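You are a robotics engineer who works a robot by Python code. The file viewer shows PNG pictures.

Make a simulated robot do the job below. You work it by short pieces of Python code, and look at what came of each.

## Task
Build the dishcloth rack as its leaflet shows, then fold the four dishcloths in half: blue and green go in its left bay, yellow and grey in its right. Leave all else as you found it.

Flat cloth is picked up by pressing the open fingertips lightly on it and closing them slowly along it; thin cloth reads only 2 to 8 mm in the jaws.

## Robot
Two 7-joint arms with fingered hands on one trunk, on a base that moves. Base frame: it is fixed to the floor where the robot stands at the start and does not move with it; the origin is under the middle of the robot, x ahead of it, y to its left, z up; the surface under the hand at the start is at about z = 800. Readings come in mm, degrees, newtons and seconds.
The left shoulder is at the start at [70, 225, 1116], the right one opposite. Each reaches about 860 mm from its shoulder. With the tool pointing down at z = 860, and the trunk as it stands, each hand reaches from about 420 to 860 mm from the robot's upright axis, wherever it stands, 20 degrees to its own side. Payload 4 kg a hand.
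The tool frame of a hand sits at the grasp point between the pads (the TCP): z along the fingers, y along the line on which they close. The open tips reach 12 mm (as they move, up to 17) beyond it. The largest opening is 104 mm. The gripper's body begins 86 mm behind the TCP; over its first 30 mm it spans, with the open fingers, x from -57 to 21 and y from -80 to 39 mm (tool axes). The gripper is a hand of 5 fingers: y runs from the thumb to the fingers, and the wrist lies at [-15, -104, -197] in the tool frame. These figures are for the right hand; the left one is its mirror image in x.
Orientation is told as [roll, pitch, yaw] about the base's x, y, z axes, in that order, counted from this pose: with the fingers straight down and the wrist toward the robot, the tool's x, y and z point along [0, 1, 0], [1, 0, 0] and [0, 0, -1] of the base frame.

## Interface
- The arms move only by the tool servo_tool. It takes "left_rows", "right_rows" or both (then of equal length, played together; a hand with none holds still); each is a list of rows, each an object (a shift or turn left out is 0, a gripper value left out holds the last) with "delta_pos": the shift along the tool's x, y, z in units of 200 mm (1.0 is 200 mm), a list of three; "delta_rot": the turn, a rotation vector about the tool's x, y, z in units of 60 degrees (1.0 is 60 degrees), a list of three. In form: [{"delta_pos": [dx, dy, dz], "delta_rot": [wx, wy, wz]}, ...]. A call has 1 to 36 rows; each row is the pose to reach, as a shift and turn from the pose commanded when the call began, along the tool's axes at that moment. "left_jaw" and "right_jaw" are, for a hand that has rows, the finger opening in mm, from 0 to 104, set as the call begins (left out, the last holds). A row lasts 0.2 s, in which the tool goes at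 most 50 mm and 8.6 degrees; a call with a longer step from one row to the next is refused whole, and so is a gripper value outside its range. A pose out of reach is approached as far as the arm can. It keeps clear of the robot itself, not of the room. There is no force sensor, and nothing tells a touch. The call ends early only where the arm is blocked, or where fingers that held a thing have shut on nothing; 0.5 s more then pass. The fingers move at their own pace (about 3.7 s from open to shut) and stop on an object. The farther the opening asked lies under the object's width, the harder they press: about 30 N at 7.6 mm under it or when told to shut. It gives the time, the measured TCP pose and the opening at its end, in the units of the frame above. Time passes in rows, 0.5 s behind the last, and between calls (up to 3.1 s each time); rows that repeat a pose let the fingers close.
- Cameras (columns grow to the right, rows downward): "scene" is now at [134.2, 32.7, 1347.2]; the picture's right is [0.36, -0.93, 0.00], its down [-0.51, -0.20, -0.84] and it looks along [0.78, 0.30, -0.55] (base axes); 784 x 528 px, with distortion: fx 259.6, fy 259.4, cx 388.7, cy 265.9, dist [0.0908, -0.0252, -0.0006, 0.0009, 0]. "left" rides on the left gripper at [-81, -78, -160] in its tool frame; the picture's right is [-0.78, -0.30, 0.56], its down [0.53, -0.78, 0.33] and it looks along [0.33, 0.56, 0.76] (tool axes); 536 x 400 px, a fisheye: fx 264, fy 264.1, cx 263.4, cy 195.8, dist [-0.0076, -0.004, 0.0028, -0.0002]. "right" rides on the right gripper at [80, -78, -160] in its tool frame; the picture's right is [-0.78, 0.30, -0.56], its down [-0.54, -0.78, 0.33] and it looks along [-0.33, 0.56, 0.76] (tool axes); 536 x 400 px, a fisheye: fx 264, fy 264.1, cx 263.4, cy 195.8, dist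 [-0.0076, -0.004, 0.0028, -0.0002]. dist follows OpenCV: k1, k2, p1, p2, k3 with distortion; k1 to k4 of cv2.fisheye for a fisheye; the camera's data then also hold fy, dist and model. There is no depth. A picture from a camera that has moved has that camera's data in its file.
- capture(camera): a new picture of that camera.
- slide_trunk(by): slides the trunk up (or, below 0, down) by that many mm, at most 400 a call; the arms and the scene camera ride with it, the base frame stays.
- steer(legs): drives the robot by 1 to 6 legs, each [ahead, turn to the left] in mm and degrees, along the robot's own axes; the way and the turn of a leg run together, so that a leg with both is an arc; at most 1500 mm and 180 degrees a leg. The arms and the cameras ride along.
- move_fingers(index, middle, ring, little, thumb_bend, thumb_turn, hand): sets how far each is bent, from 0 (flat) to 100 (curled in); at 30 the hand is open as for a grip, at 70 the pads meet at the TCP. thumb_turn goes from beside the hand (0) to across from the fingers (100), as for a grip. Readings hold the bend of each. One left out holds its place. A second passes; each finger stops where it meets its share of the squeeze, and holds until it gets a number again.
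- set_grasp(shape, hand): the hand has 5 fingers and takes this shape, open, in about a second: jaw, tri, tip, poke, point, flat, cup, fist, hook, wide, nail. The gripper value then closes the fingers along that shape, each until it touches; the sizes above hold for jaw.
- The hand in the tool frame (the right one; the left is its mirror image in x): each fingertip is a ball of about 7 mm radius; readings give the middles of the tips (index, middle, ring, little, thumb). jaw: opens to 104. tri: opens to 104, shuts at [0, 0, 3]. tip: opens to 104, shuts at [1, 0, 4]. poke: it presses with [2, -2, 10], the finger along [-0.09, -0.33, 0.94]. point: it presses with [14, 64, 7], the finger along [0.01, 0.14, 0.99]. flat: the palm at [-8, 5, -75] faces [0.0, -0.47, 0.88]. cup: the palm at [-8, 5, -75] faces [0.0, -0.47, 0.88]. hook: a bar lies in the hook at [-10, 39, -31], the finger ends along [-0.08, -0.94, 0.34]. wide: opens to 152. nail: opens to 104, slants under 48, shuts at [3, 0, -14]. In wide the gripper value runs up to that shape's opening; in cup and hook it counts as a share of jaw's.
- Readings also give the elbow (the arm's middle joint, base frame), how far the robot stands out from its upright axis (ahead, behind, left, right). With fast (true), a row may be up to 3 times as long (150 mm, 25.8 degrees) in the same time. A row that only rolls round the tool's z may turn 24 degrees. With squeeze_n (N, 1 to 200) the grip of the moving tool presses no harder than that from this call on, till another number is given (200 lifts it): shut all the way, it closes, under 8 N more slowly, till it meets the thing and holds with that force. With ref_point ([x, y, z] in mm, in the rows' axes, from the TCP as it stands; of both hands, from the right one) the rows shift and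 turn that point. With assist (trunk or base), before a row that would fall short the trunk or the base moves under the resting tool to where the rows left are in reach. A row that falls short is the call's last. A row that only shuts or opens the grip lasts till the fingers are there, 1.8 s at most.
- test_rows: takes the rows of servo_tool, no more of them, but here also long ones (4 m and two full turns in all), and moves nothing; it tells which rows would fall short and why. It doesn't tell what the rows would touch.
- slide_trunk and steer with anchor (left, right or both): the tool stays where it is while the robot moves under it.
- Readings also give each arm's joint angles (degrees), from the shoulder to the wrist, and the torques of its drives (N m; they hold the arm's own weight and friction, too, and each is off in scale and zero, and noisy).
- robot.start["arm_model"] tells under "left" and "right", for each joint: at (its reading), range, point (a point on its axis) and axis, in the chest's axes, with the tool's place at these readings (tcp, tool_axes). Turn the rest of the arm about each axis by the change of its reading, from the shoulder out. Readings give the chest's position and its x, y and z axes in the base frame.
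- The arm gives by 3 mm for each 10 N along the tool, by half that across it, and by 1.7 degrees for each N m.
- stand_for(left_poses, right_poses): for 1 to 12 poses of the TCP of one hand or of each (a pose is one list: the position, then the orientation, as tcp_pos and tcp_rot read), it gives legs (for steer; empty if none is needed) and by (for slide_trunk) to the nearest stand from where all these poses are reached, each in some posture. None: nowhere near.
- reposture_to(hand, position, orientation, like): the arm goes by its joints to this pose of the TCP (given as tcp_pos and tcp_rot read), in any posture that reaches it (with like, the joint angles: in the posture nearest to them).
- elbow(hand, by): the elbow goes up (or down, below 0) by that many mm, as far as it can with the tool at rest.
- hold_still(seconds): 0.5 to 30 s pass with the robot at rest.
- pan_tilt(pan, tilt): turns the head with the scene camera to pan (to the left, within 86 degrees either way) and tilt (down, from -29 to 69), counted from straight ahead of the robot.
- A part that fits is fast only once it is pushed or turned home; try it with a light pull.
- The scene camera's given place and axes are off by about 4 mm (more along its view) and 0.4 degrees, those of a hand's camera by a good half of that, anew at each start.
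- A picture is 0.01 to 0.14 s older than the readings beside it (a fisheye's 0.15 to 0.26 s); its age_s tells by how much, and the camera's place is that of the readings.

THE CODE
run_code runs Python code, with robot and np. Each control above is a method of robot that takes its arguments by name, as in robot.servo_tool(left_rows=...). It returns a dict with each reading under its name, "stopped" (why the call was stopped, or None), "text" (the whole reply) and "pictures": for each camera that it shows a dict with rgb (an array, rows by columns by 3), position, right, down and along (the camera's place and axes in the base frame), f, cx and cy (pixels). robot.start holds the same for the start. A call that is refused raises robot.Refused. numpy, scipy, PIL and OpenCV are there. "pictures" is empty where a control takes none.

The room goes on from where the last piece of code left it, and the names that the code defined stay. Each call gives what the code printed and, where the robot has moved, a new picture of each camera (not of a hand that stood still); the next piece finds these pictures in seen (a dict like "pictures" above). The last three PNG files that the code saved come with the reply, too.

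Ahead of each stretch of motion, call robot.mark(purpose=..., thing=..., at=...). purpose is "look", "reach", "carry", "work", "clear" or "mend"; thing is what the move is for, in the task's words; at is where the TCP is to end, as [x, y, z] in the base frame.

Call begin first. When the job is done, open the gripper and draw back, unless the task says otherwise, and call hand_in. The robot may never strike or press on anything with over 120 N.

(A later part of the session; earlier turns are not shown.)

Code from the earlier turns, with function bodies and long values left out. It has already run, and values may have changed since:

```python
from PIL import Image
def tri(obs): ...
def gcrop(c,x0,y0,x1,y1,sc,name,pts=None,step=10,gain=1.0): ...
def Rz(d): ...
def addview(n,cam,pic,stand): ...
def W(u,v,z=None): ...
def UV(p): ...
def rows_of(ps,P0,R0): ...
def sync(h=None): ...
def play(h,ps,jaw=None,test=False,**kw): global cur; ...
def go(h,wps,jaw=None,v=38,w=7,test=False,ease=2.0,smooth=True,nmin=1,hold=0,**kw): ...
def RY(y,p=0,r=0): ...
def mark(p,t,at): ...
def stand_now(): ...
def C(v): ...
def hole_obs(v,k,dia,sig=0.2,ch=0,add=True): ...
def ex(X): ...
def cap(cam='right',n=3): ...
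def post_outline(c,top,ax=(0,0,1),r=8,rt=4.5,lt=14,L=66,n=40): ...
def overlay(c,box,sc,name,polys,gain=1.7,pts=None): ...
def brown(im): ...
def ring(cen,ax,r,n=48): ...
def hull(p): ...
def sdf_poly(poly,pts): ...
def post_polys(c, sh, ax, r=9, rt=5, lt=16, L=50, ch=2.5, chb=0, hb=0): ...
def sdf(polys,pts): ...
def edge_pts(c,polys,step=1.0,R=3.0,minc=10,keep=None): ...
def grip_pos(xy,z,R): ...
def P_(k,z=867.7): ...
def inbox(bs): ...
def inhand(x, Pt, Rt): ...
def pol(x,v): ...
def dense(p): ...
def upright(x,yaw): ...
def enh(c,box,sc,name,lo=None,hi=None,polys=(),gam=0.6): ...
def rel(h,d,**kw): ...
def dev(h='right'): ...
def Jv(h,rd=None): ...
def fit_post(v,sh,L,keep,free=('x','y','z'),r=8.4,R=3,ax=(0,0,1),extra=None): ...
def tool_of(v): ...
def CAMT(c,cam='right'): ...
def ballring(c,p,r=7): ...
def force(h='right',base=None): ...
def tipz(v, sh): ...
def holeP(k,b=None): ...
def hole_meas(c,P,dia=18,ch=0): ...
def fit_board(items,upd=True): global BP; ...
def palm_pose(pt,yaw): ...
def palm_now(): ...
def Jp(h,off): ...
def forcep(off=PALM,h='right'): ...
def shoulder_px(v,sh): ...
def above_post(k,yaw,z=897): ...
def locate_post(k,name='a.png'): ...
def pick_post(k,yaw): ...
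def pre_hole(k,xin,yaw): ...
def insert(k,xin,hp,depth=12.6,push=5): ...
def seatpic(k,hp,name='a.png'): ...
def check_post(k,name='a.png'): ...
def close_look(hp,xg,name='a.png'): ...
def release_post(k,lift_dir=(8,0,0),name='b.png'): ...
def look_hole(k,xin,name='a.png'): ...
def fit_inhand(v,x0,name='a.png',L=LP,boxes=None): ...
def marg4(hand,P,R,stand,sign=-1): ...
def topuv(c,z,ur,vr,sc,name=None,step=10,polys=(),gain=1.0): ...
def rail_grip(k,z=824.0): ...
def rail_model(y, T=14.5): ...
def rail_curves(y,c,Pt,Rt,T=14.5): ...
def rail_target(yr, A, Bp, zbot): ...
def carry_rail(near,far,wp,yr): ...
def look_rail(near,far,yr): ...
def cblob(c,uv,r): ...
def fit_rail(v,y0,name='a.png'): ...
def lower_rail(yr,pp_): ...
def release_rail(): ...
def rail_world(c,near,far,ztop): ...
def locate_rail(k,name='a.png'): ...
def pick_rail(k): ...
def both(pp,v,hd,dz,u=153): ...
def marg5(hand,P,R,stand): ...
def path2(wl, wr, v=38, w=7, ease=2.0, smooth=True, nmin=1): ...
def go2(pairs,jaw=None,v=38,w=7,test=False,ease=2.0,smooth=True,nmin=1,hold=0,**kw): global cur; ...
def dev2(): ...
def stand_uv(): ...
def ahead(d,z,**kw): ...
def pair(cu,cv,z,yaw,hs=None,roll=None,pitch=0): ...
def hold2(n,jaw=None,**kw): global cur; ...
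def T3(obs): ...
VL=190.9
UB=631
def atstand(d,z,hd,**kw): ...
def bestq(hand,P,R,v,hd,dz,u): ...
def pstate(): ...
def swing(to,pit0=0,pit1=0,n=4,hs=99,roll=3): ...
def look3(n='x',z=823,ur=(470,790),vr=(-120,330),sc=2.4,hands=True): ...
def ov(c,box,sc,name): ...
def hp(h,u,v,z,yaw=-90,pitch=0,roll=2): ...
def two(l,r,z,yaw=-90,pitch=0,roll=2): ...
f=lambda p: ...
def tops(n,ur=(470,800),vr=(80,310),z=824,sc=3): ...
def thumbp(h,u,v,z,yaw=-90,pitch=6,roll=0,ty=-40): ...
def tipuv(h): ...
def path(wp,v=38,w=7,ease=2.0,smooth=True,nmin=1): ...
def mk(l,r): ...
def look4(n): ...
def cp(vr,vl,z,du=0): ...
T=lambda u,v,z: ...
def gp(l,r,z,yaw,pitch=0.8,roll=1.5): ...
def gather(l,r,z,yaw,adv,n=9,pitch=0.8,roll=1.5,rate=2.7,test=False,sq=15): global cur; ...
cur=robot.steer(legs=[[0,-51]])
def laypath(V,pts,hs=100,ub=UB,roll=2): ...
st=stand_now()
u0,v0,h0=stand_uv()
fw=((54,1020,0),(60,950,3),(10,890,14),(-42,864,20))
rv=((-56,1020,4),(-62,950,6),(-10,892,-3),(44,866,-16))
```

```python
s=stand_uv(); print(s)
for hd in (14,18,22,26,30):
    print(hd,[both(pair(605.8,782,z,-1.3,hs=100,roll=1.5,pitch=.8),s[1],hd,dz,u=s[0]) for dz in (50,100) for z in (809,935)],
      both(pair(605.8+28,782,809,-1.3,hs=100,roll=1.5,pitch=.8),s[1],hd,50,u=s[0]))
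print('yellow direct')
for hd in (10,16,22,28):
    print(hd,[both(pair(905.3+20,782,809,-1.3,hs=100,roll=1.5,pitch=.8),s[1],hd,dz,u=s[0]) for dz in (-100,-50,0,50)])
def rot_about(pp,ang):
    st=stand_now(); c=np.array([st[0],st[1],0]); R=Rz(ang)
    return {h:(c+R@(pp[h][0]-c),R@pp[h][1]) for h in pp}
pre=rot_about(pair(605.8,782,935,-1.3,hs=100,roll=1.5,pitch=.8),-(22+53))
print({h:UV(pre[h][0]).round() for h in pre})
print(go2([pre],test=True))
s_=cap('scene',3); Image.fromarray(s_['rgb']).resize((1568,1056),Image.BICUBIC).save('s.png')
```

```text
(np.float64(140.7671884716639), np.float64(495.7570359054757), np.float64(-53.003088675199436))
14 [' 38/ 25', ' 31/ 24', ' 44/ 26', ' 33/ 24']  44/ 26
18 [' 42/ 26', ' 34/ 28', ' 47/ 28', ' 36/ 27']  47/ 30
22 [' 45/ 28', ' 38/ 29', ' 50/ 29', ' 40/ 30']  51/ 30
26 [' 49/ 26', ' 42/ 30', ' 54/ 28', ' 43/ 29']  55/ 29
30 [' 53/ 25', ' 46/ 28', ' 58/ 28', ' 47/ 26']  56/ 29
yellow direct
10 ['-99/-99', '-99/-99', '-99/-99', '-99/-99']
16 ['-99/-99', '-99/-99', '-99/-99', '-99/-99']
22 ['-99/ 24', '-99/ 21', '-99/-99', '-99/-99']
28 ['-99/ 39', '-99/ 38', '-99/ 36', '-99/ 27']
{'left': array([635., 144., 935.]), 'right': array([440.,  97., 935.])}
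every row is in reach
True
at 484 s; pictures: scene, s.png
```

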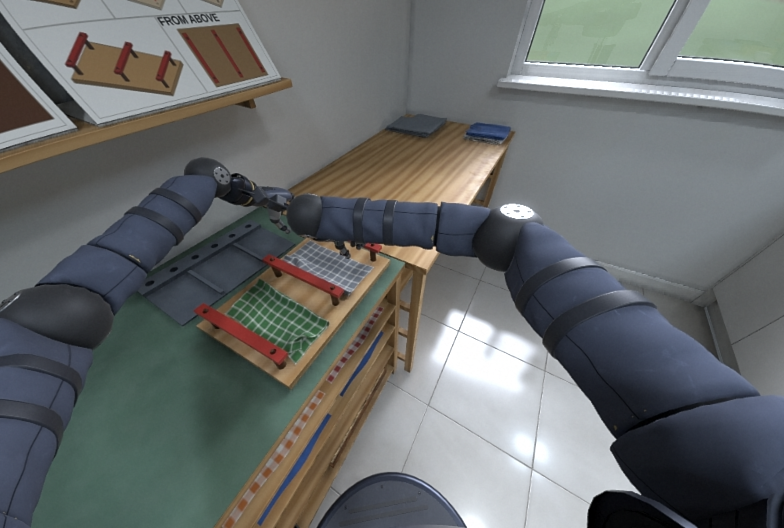

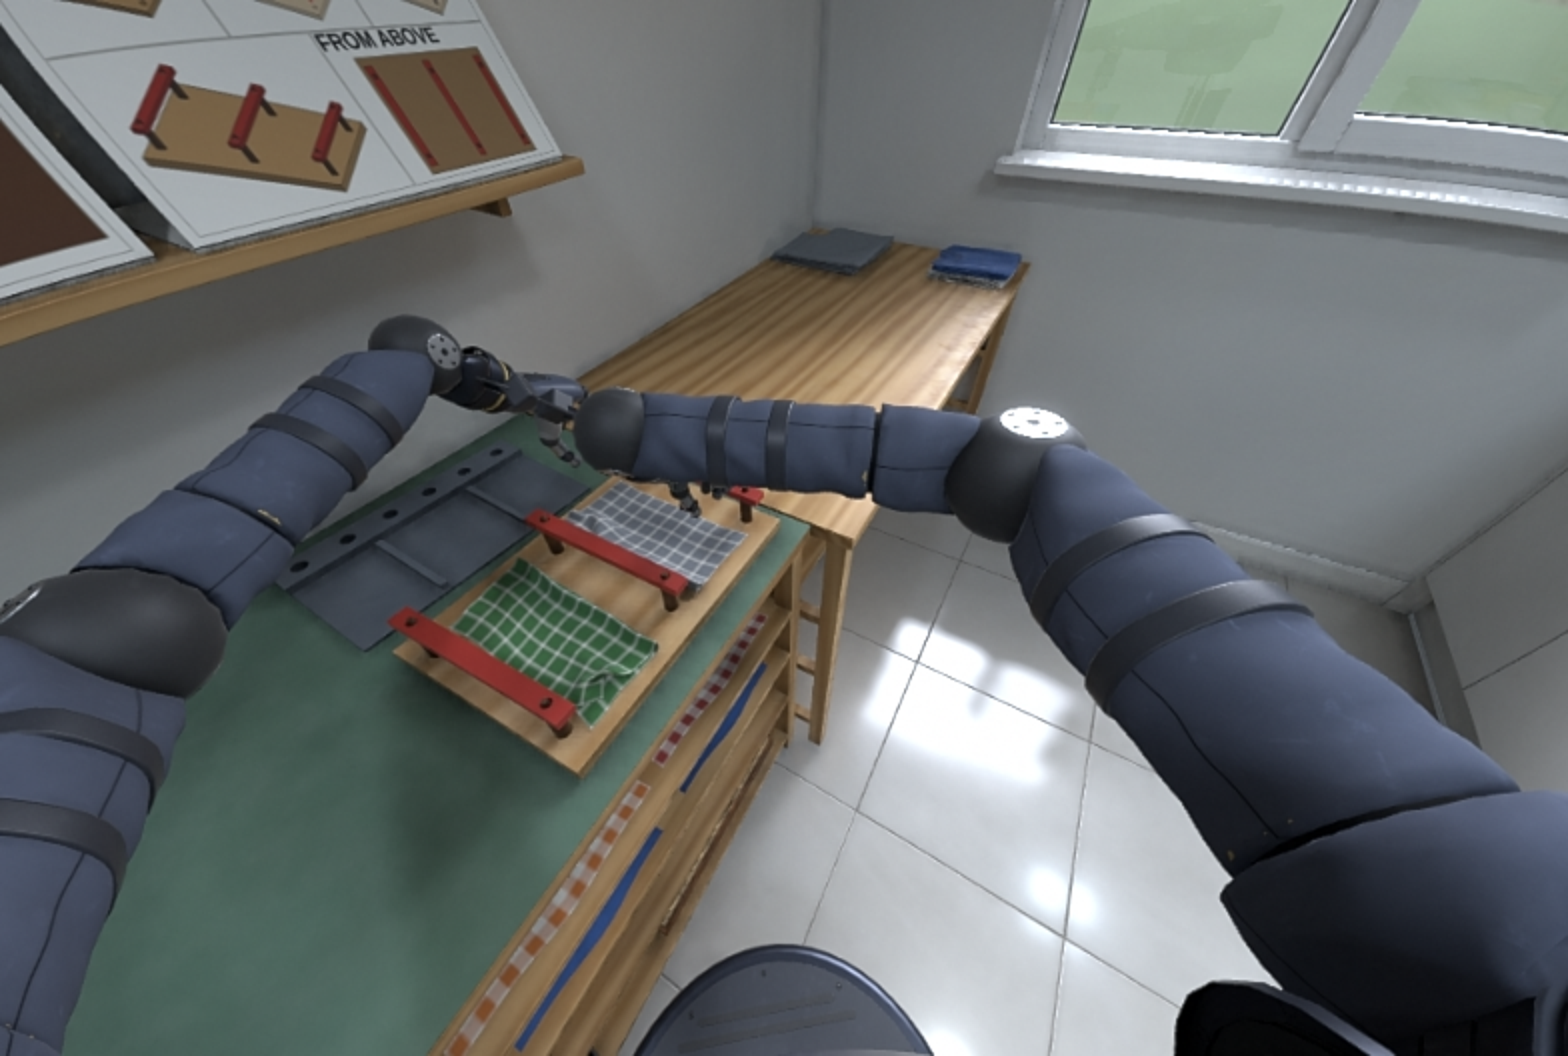

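```python
mark('reach','blue dishcloth',W(605.8,782,850))
go2([pre],jaw=40)
cur=robot.steer(legs=[[0,75]]); sync(); print(cur['stopped'],stand_uv(),pstate())
tgt=pair(605.8,782,850,-1.3,hs=100,roll=1.5,pitch=.8)
if not cur['stopped'] and go2([tgt],test=True):
    go2([tgt])
look3('b1',z=803,ur=(440,1060),vr=(600,960),sc=1.6)
tops('b1',ur=(460,760),vr=(630,930),z=803,sc=2.6)
print(pstate(),cur['left_grip_width'],cur['right_grip_width'])
```

```text
None (np.float64(140.98300844062615), np.float64(495.815531554862), np.float64(22.79542312493892)) (array([601.9 , 788.59, 934.5 ,  -0.45]), np.float64(99.71716251478472))
every row is in reach
(array([605.8, 782. , 850. ,  -1.3]), np.float64(100.00000000000006)) 39.2 36.0
at 491 s; pictures: scene, right, left, h.png, t.png
```

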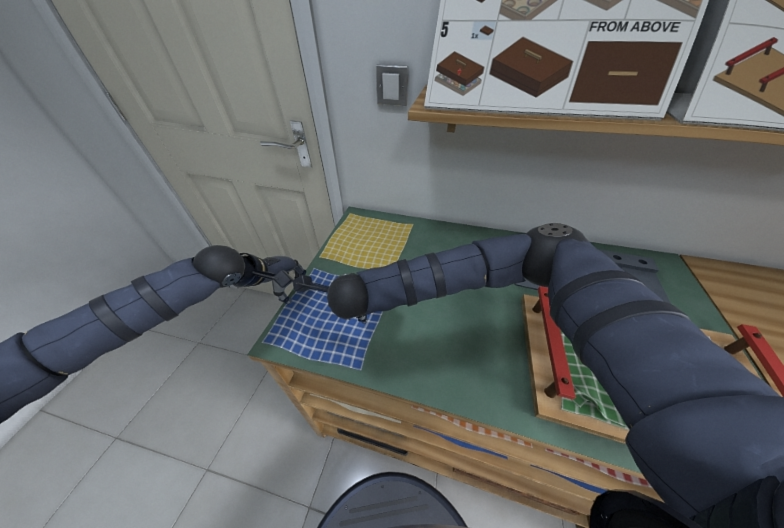

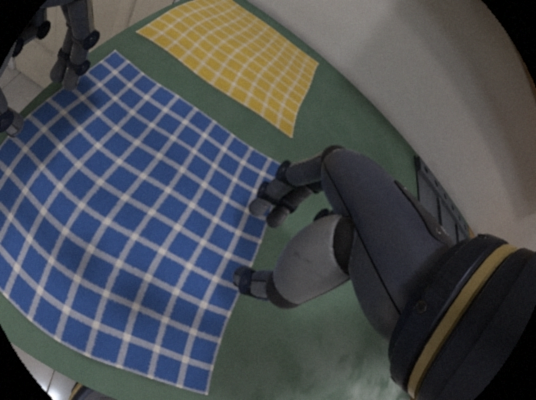

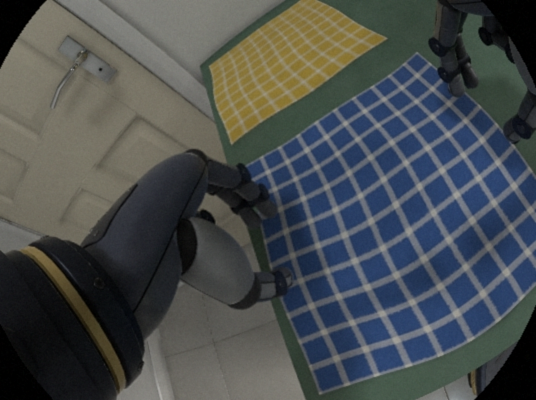

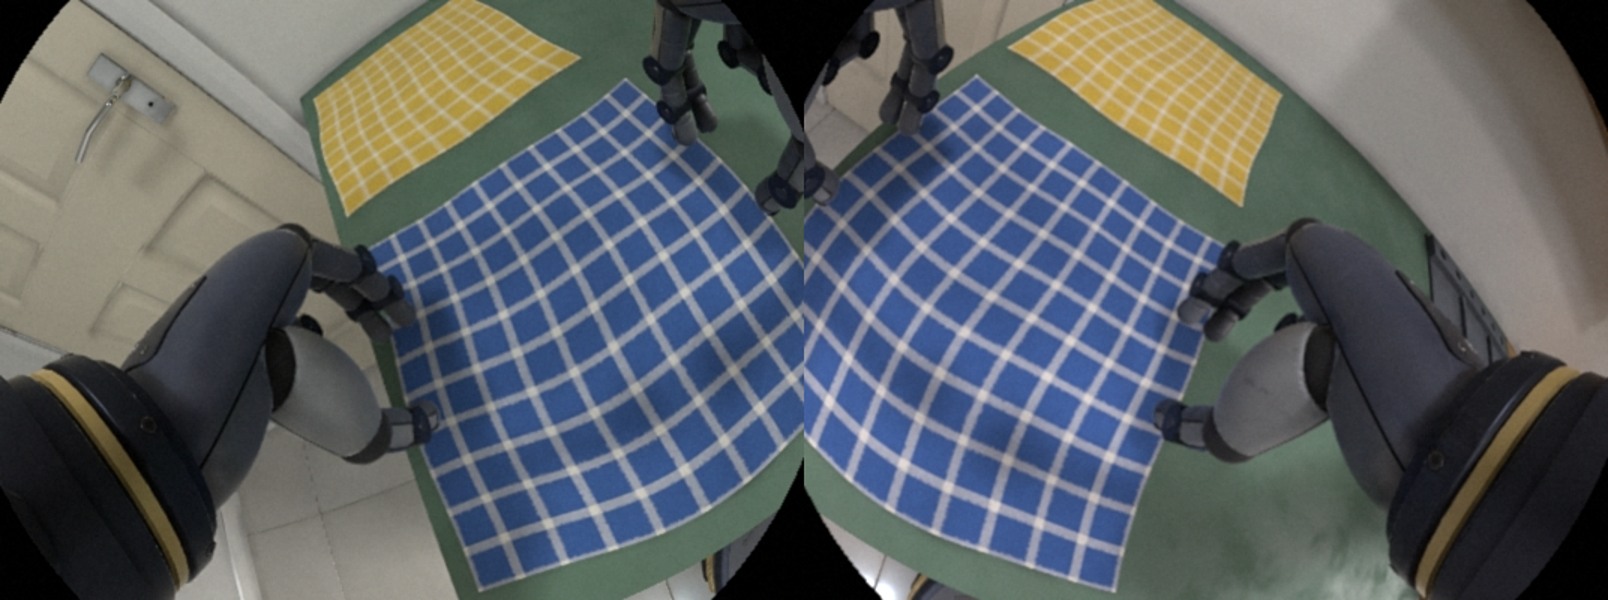

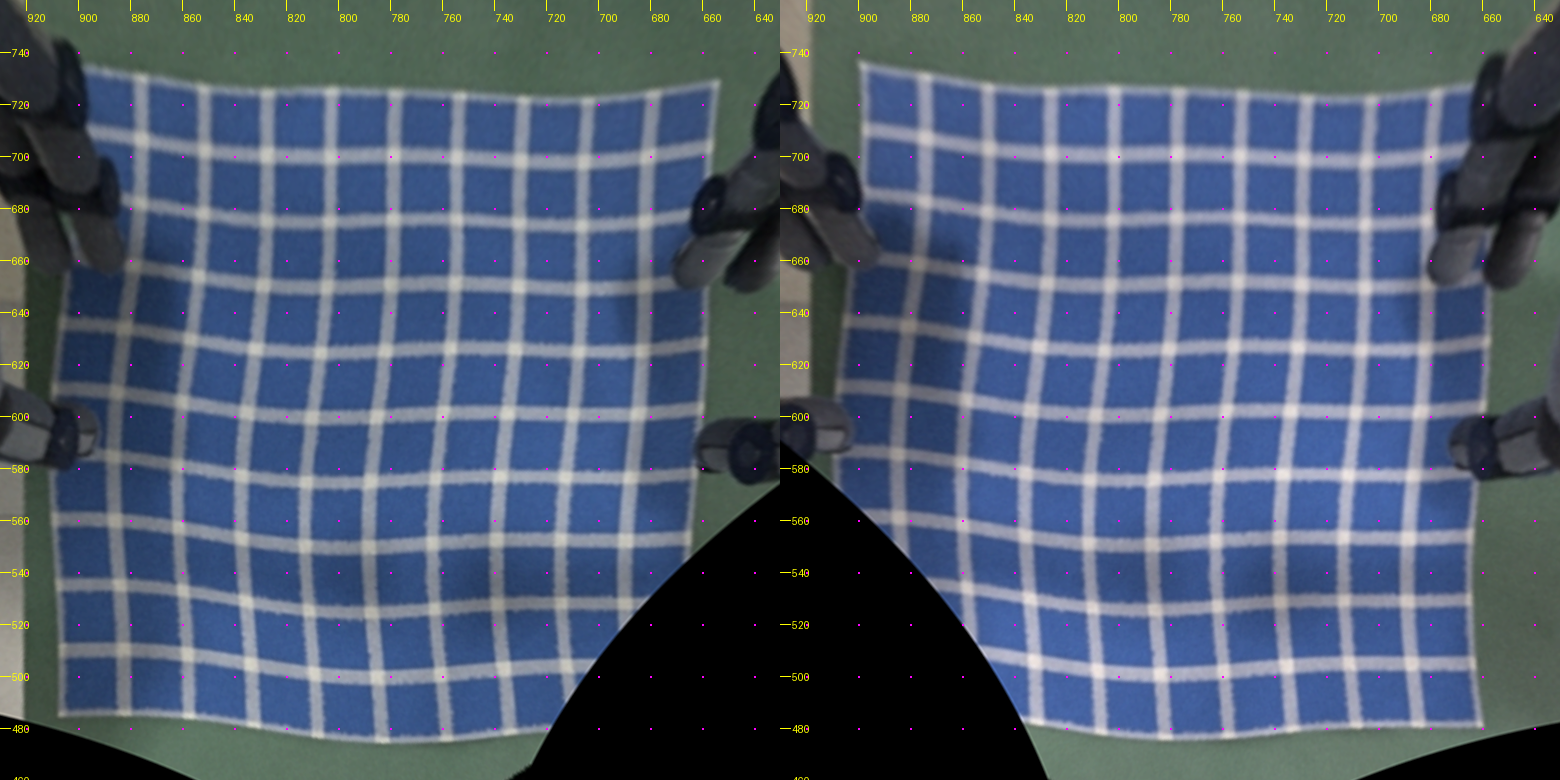

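```python
l=(610,884); r=(602,685); yw=-2.3
mark('reach','blue dishcloth',W(606,784,809))
go2([gp(l,r,820,yw),gp(l,r,808.8,yw)],v=20)
print([tipuv(h)[[0,1,4]].round(1).tolist() for h in('left','right')])
mark('work','blue dishcloth',W(633,783,809))
gather(l,r,808.8,yw,27,n=11)
print(cur['left_grip_width'],cur['right_grip_width'])
print([tipuv(h)[[0,1,4]].round(1).tolist() for h in('left','right')])
look3('b2',z=803,ur=(440,1060),vr=(600,960),sc=1.6)
tops('b2',ur=(460,760),vr=(630,930),z=803,sc=2.6)
```

```text
[[[637.3, 874.4, 809.2], [637.7, 891.4, 808.1], [581.9, 885.1, 807.7]], [[628.8, 693.1, 809.4], [629.0, 675.0, 809.8], [573.5, 685.8, 809.1]]]
1.1 0.4
[[[632.7, 874.9, 808.8], [631.8, 891.4, 809.1], [619.2, 882.2, 809.4]], [[622.9, 692.4, 810.8], [621.5, 675.6, 810.7], [609.2, 684.5, 809.3]]]
at 496 s; pictures: scene, right, left, h.png, t.png
```

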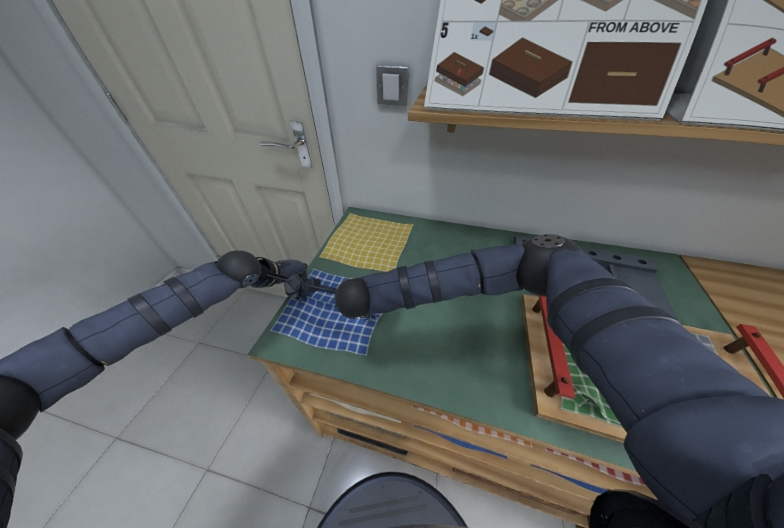

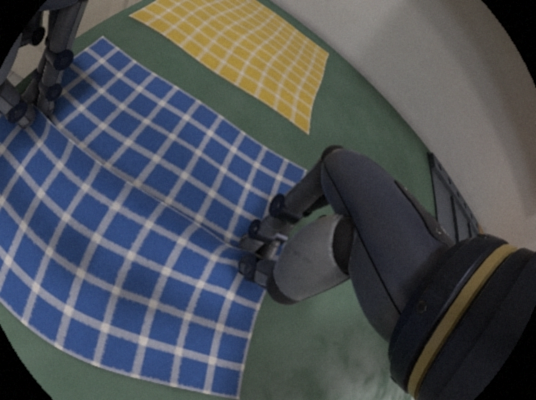

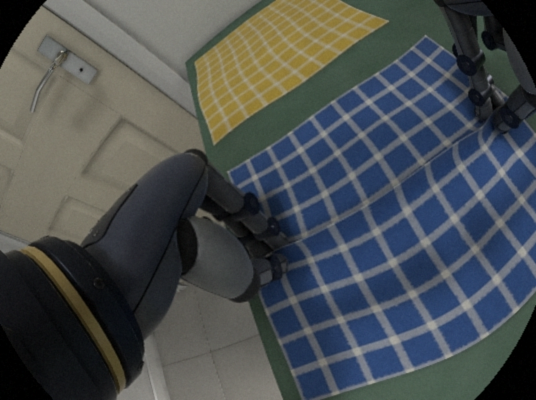

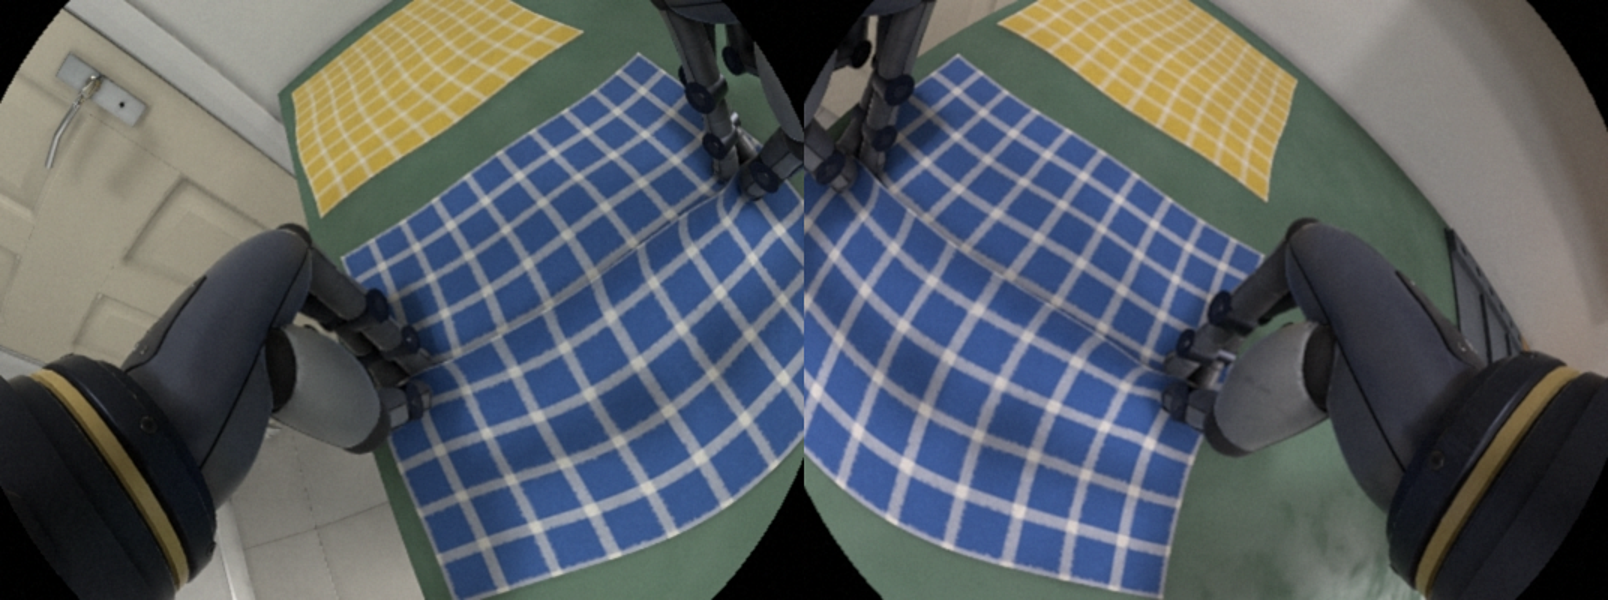

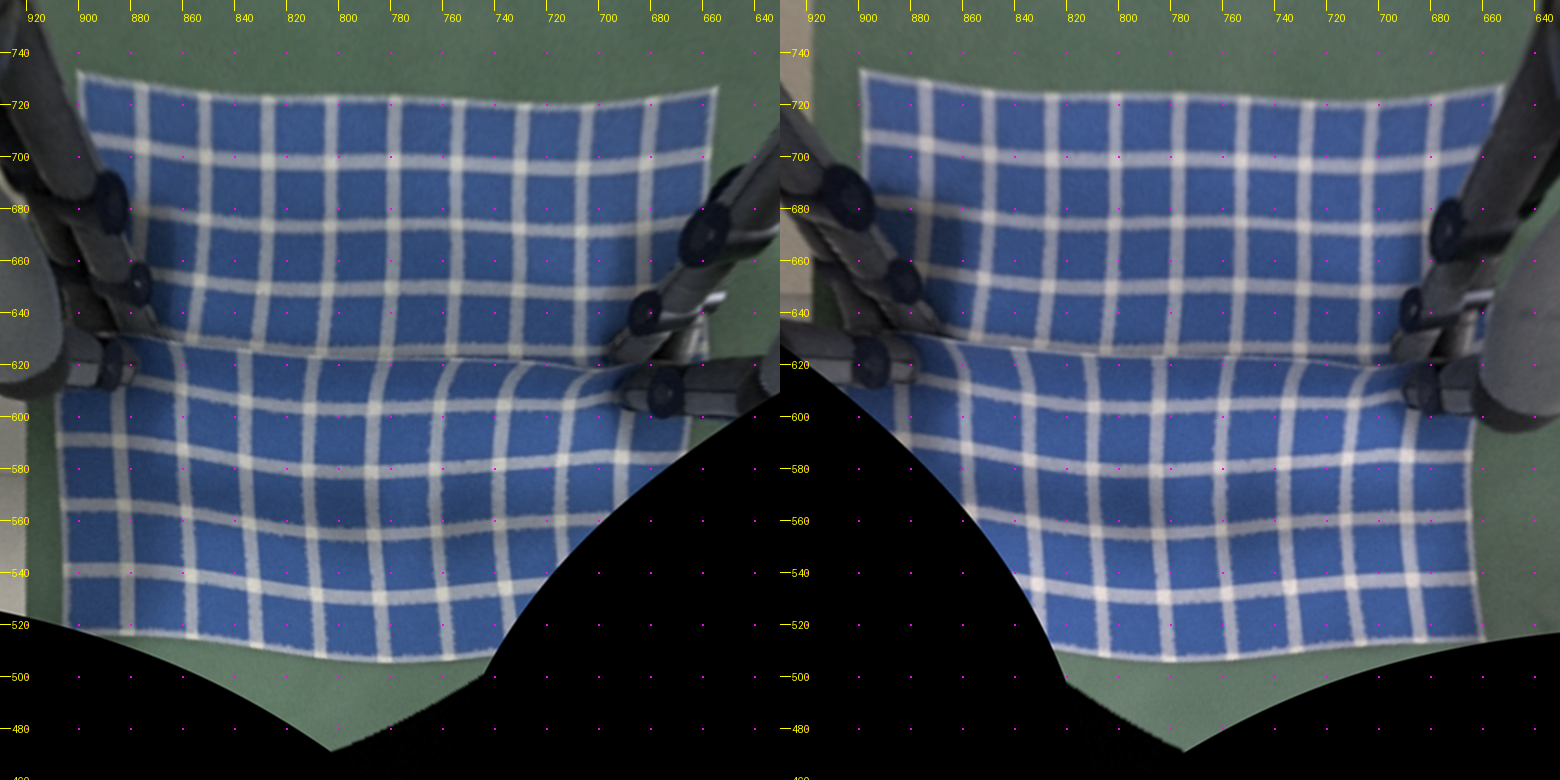

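```python
mark('carry','blue dishcloth',W(626,783,970))
go2([pair(628,783.5,830,-2.3,hs=99.7,roll=1.5,pitch=.8),pair(624,783,900,-2.3,hs=100,roll=2,pitch=2),pair(612,778,970,-2.3,hs=100,roll=2,pitch=4)],v=20)
print(cur['left_grip_width'],cur['right_grip_width'])
look4('b3')
```

```text
0.7 0.0
at 500 s; pictures: scene, right, left, h.png, s.png
```

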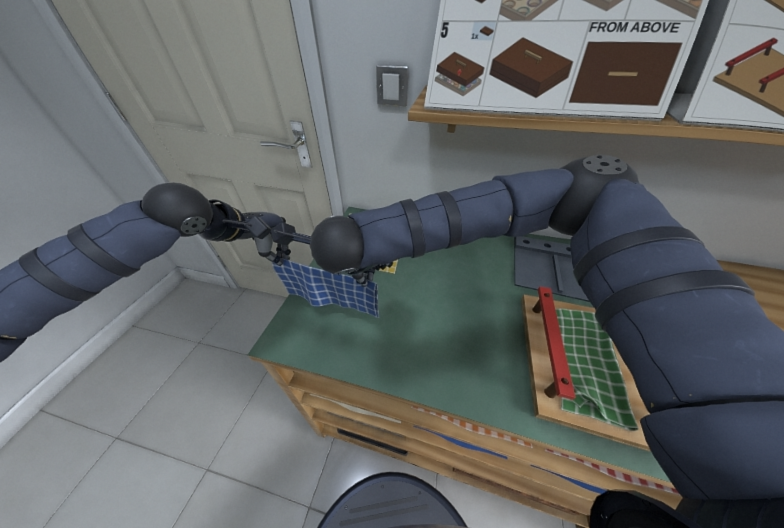

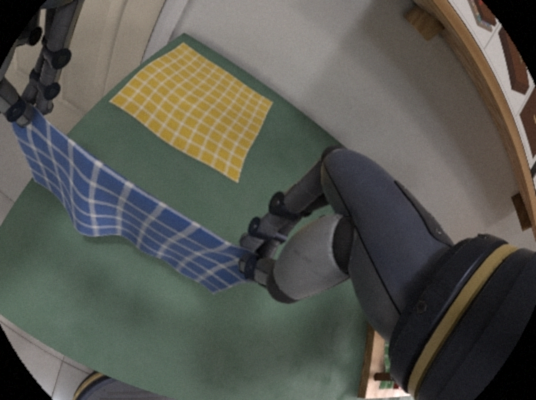

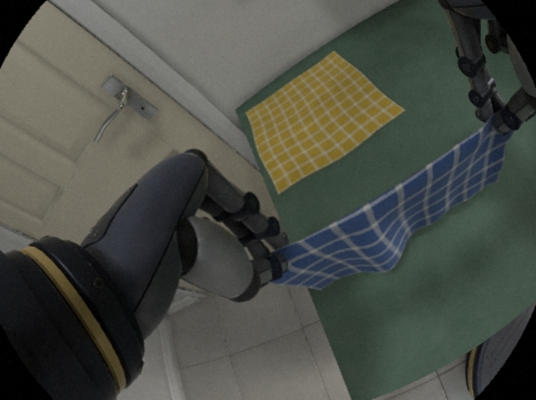

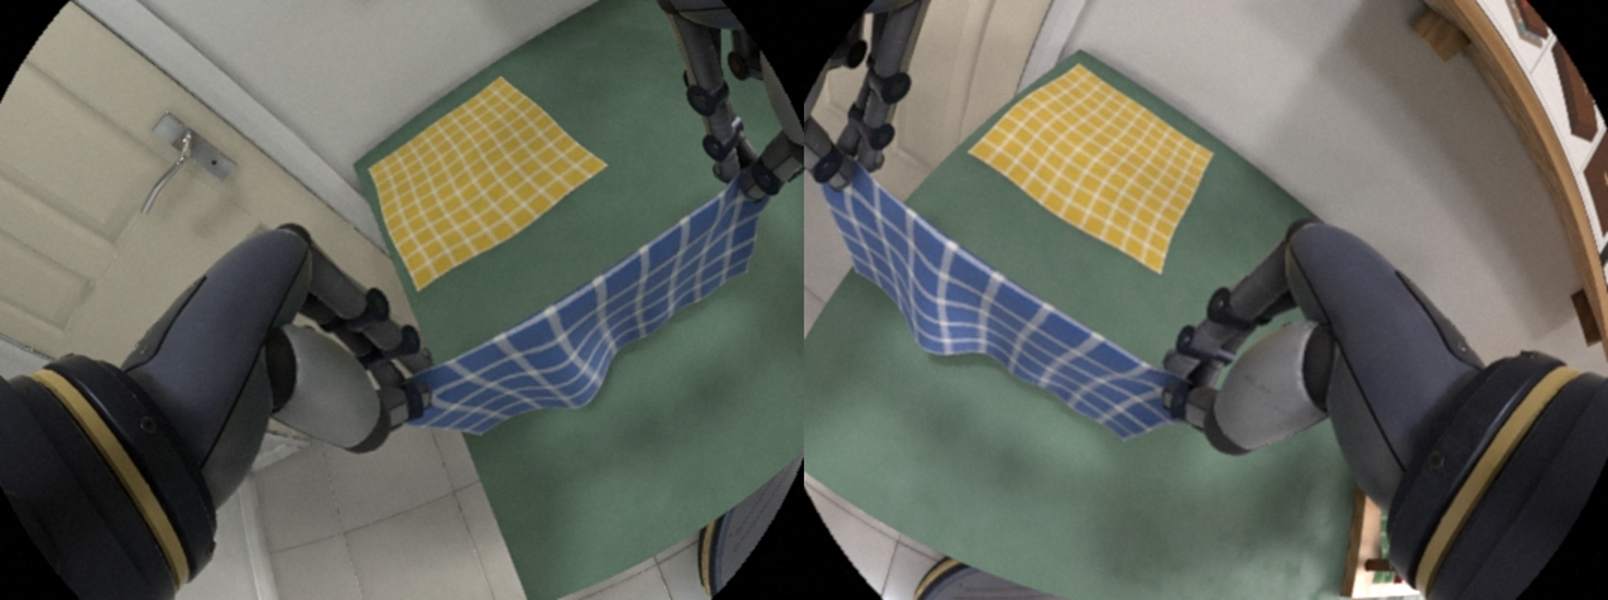

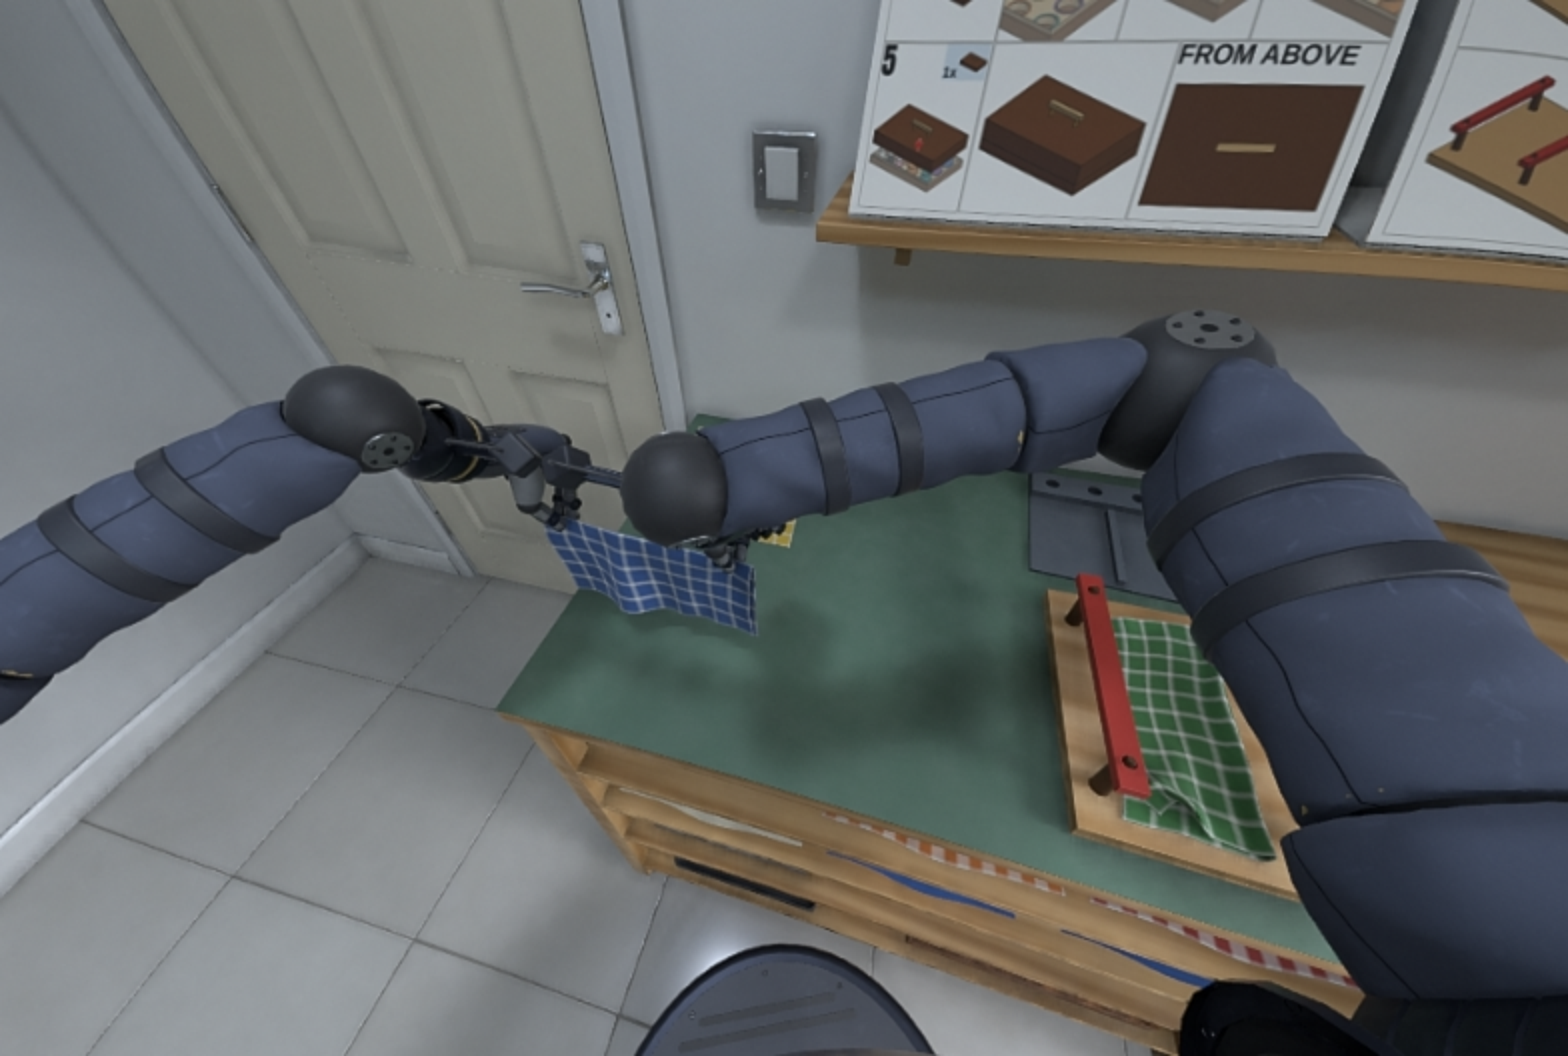

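```python
mark('carry','blue dishcloth',W(UB,VL+54,1020))
cur=robot.slide_trunk(by=50); sync(); print(cur['stopped'],pstate())
cur=robot.steer(legs=[[0,-59]]); sync(); print(cur['stopped'],stand_uv(),pstate())
sw=swing((UB,VL+56,1020,-90),4,4,hs=99.7,roll=0.5)
if not cur['stopped'] and go2(sw,test=True):
    go2(sw,v=25,w=5)
print(cur['left_grip_width'],cur['right_grip_width'],pstate())
look4('b4')
```

```text
None (array([ 612.12,  778.06, 1019.45,   -2.27]), np.float64(99.86582248196821))
None (np.float64(141.10080129212622), np.float64(495.8937929382863), np.float64(-36.8810816335337)) (array([ 622.76,  231.58, 1019.8 ,  -61.84]), np.float64(99.8697151292623))
every row is in reach
0.7 0.0 (array([ 631. ,  246.9, 1020. ,  -90. ]), np.float64(99.69999999999999))
at 508 s; pictures: scene, right, left, h.png, s.png
```

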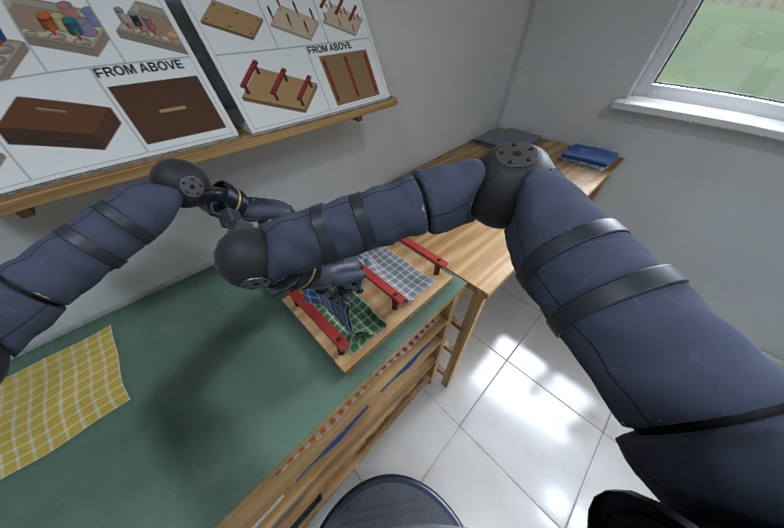

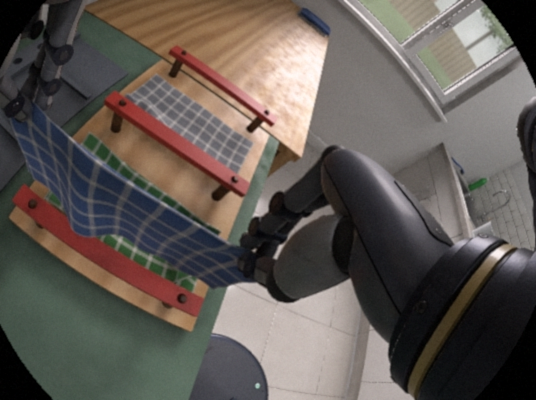

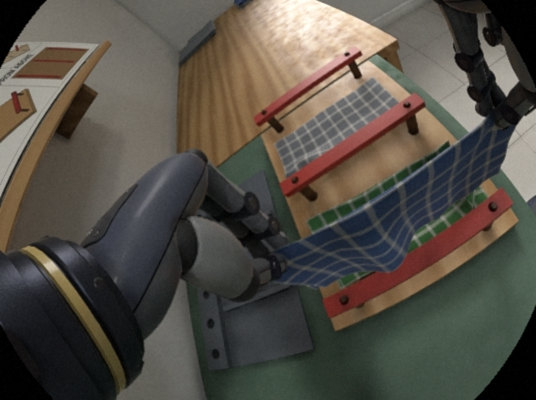

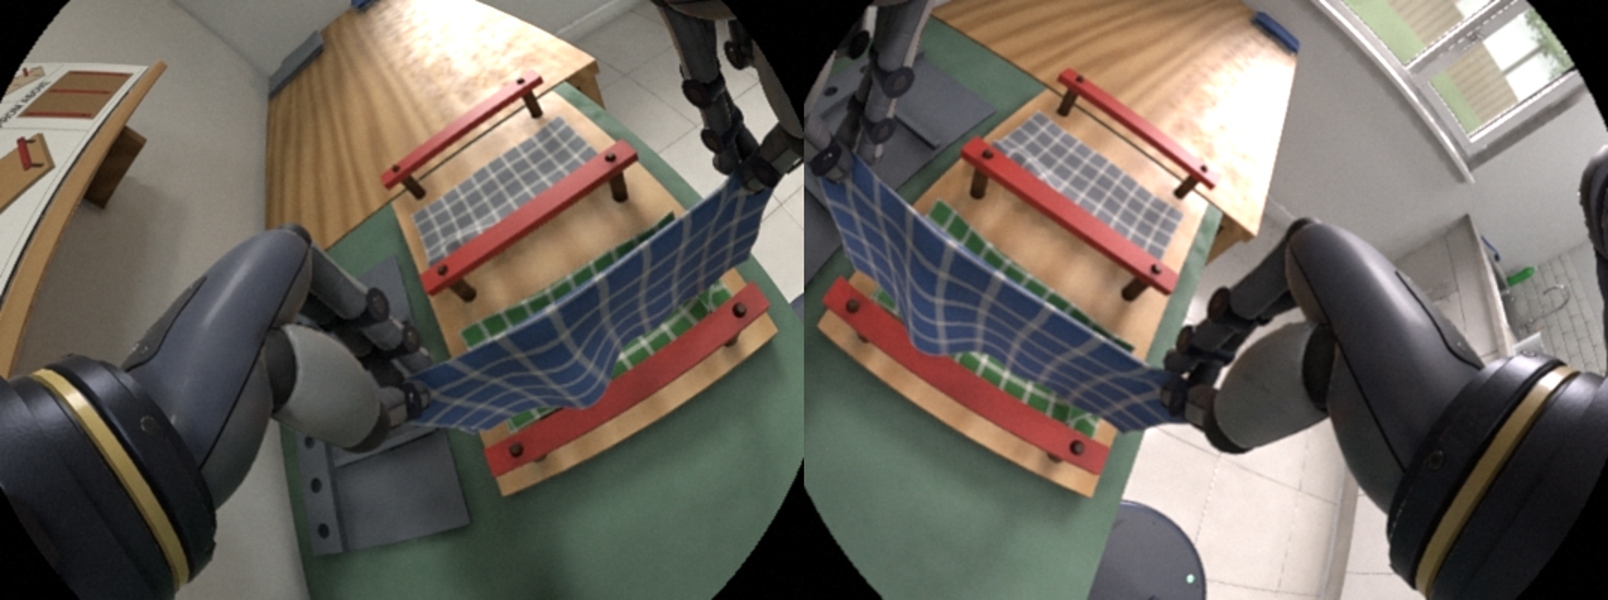

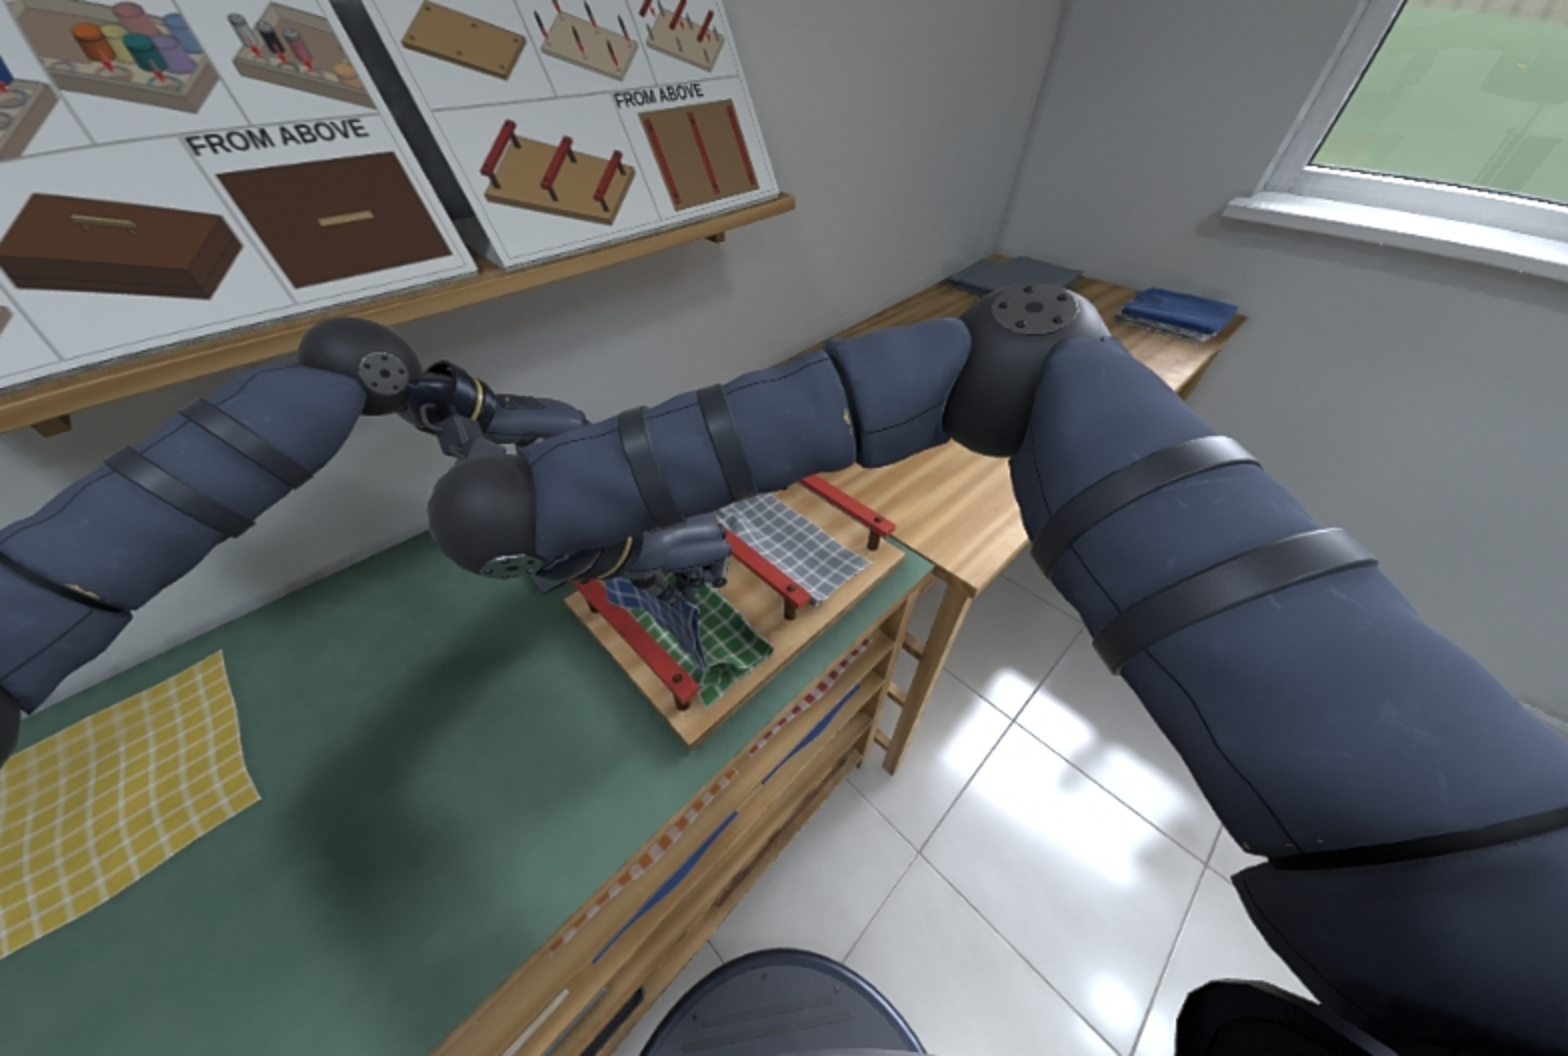

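```python
a=gcrop(C('b4l'),260,90,536,320,3.2,None,step=20,gain=1.6); b=gcrop(C('b4r'),0,90,276,320,3.2,None,step=20,gain=1.6)
Image.fromarray(np.hstack([np.array(a),np.array(b)])).save('c.png')
for nm,pl,pr in [('far corner',(322,289),(35,181)),('flute',(390,271),(84,234)),('near corner',(499,180),(212,289))]:
    P,res=tri([(C('b4l'),np.array(pl,float)),(C('b4r'),np.array(pr,float))]); print(nm,UV(P).round(),res.round(1))
gcrop(C('b4s'),270,260,420,380,8,'c2.png',step=10,gain=1.6)
print([tipuv(h)[[0,1,4]].round(1).tolist() for h in('left','right')])
```

```text
far corner [770. 247. 831.] [ 0.1  0.2  0.2 -0.2]
flute [678. 256. 778.] [-0.6 -1.1 -0.7  1. ]
near corner [493. 254. 858.] [-1.7 -2.1 -1.2  2.5]
[[[722.3, 249.1, 1018.2], [740.3, 249.6, 1018.5], [730.2, 263.4, 1017.2]], [[538.9, 250.2, 1017.8], [522.0, 252.1, 1018.1], [531.8, 263.5, 1016.2]]]
at 508 s; pictures: c.png, c2.png
```

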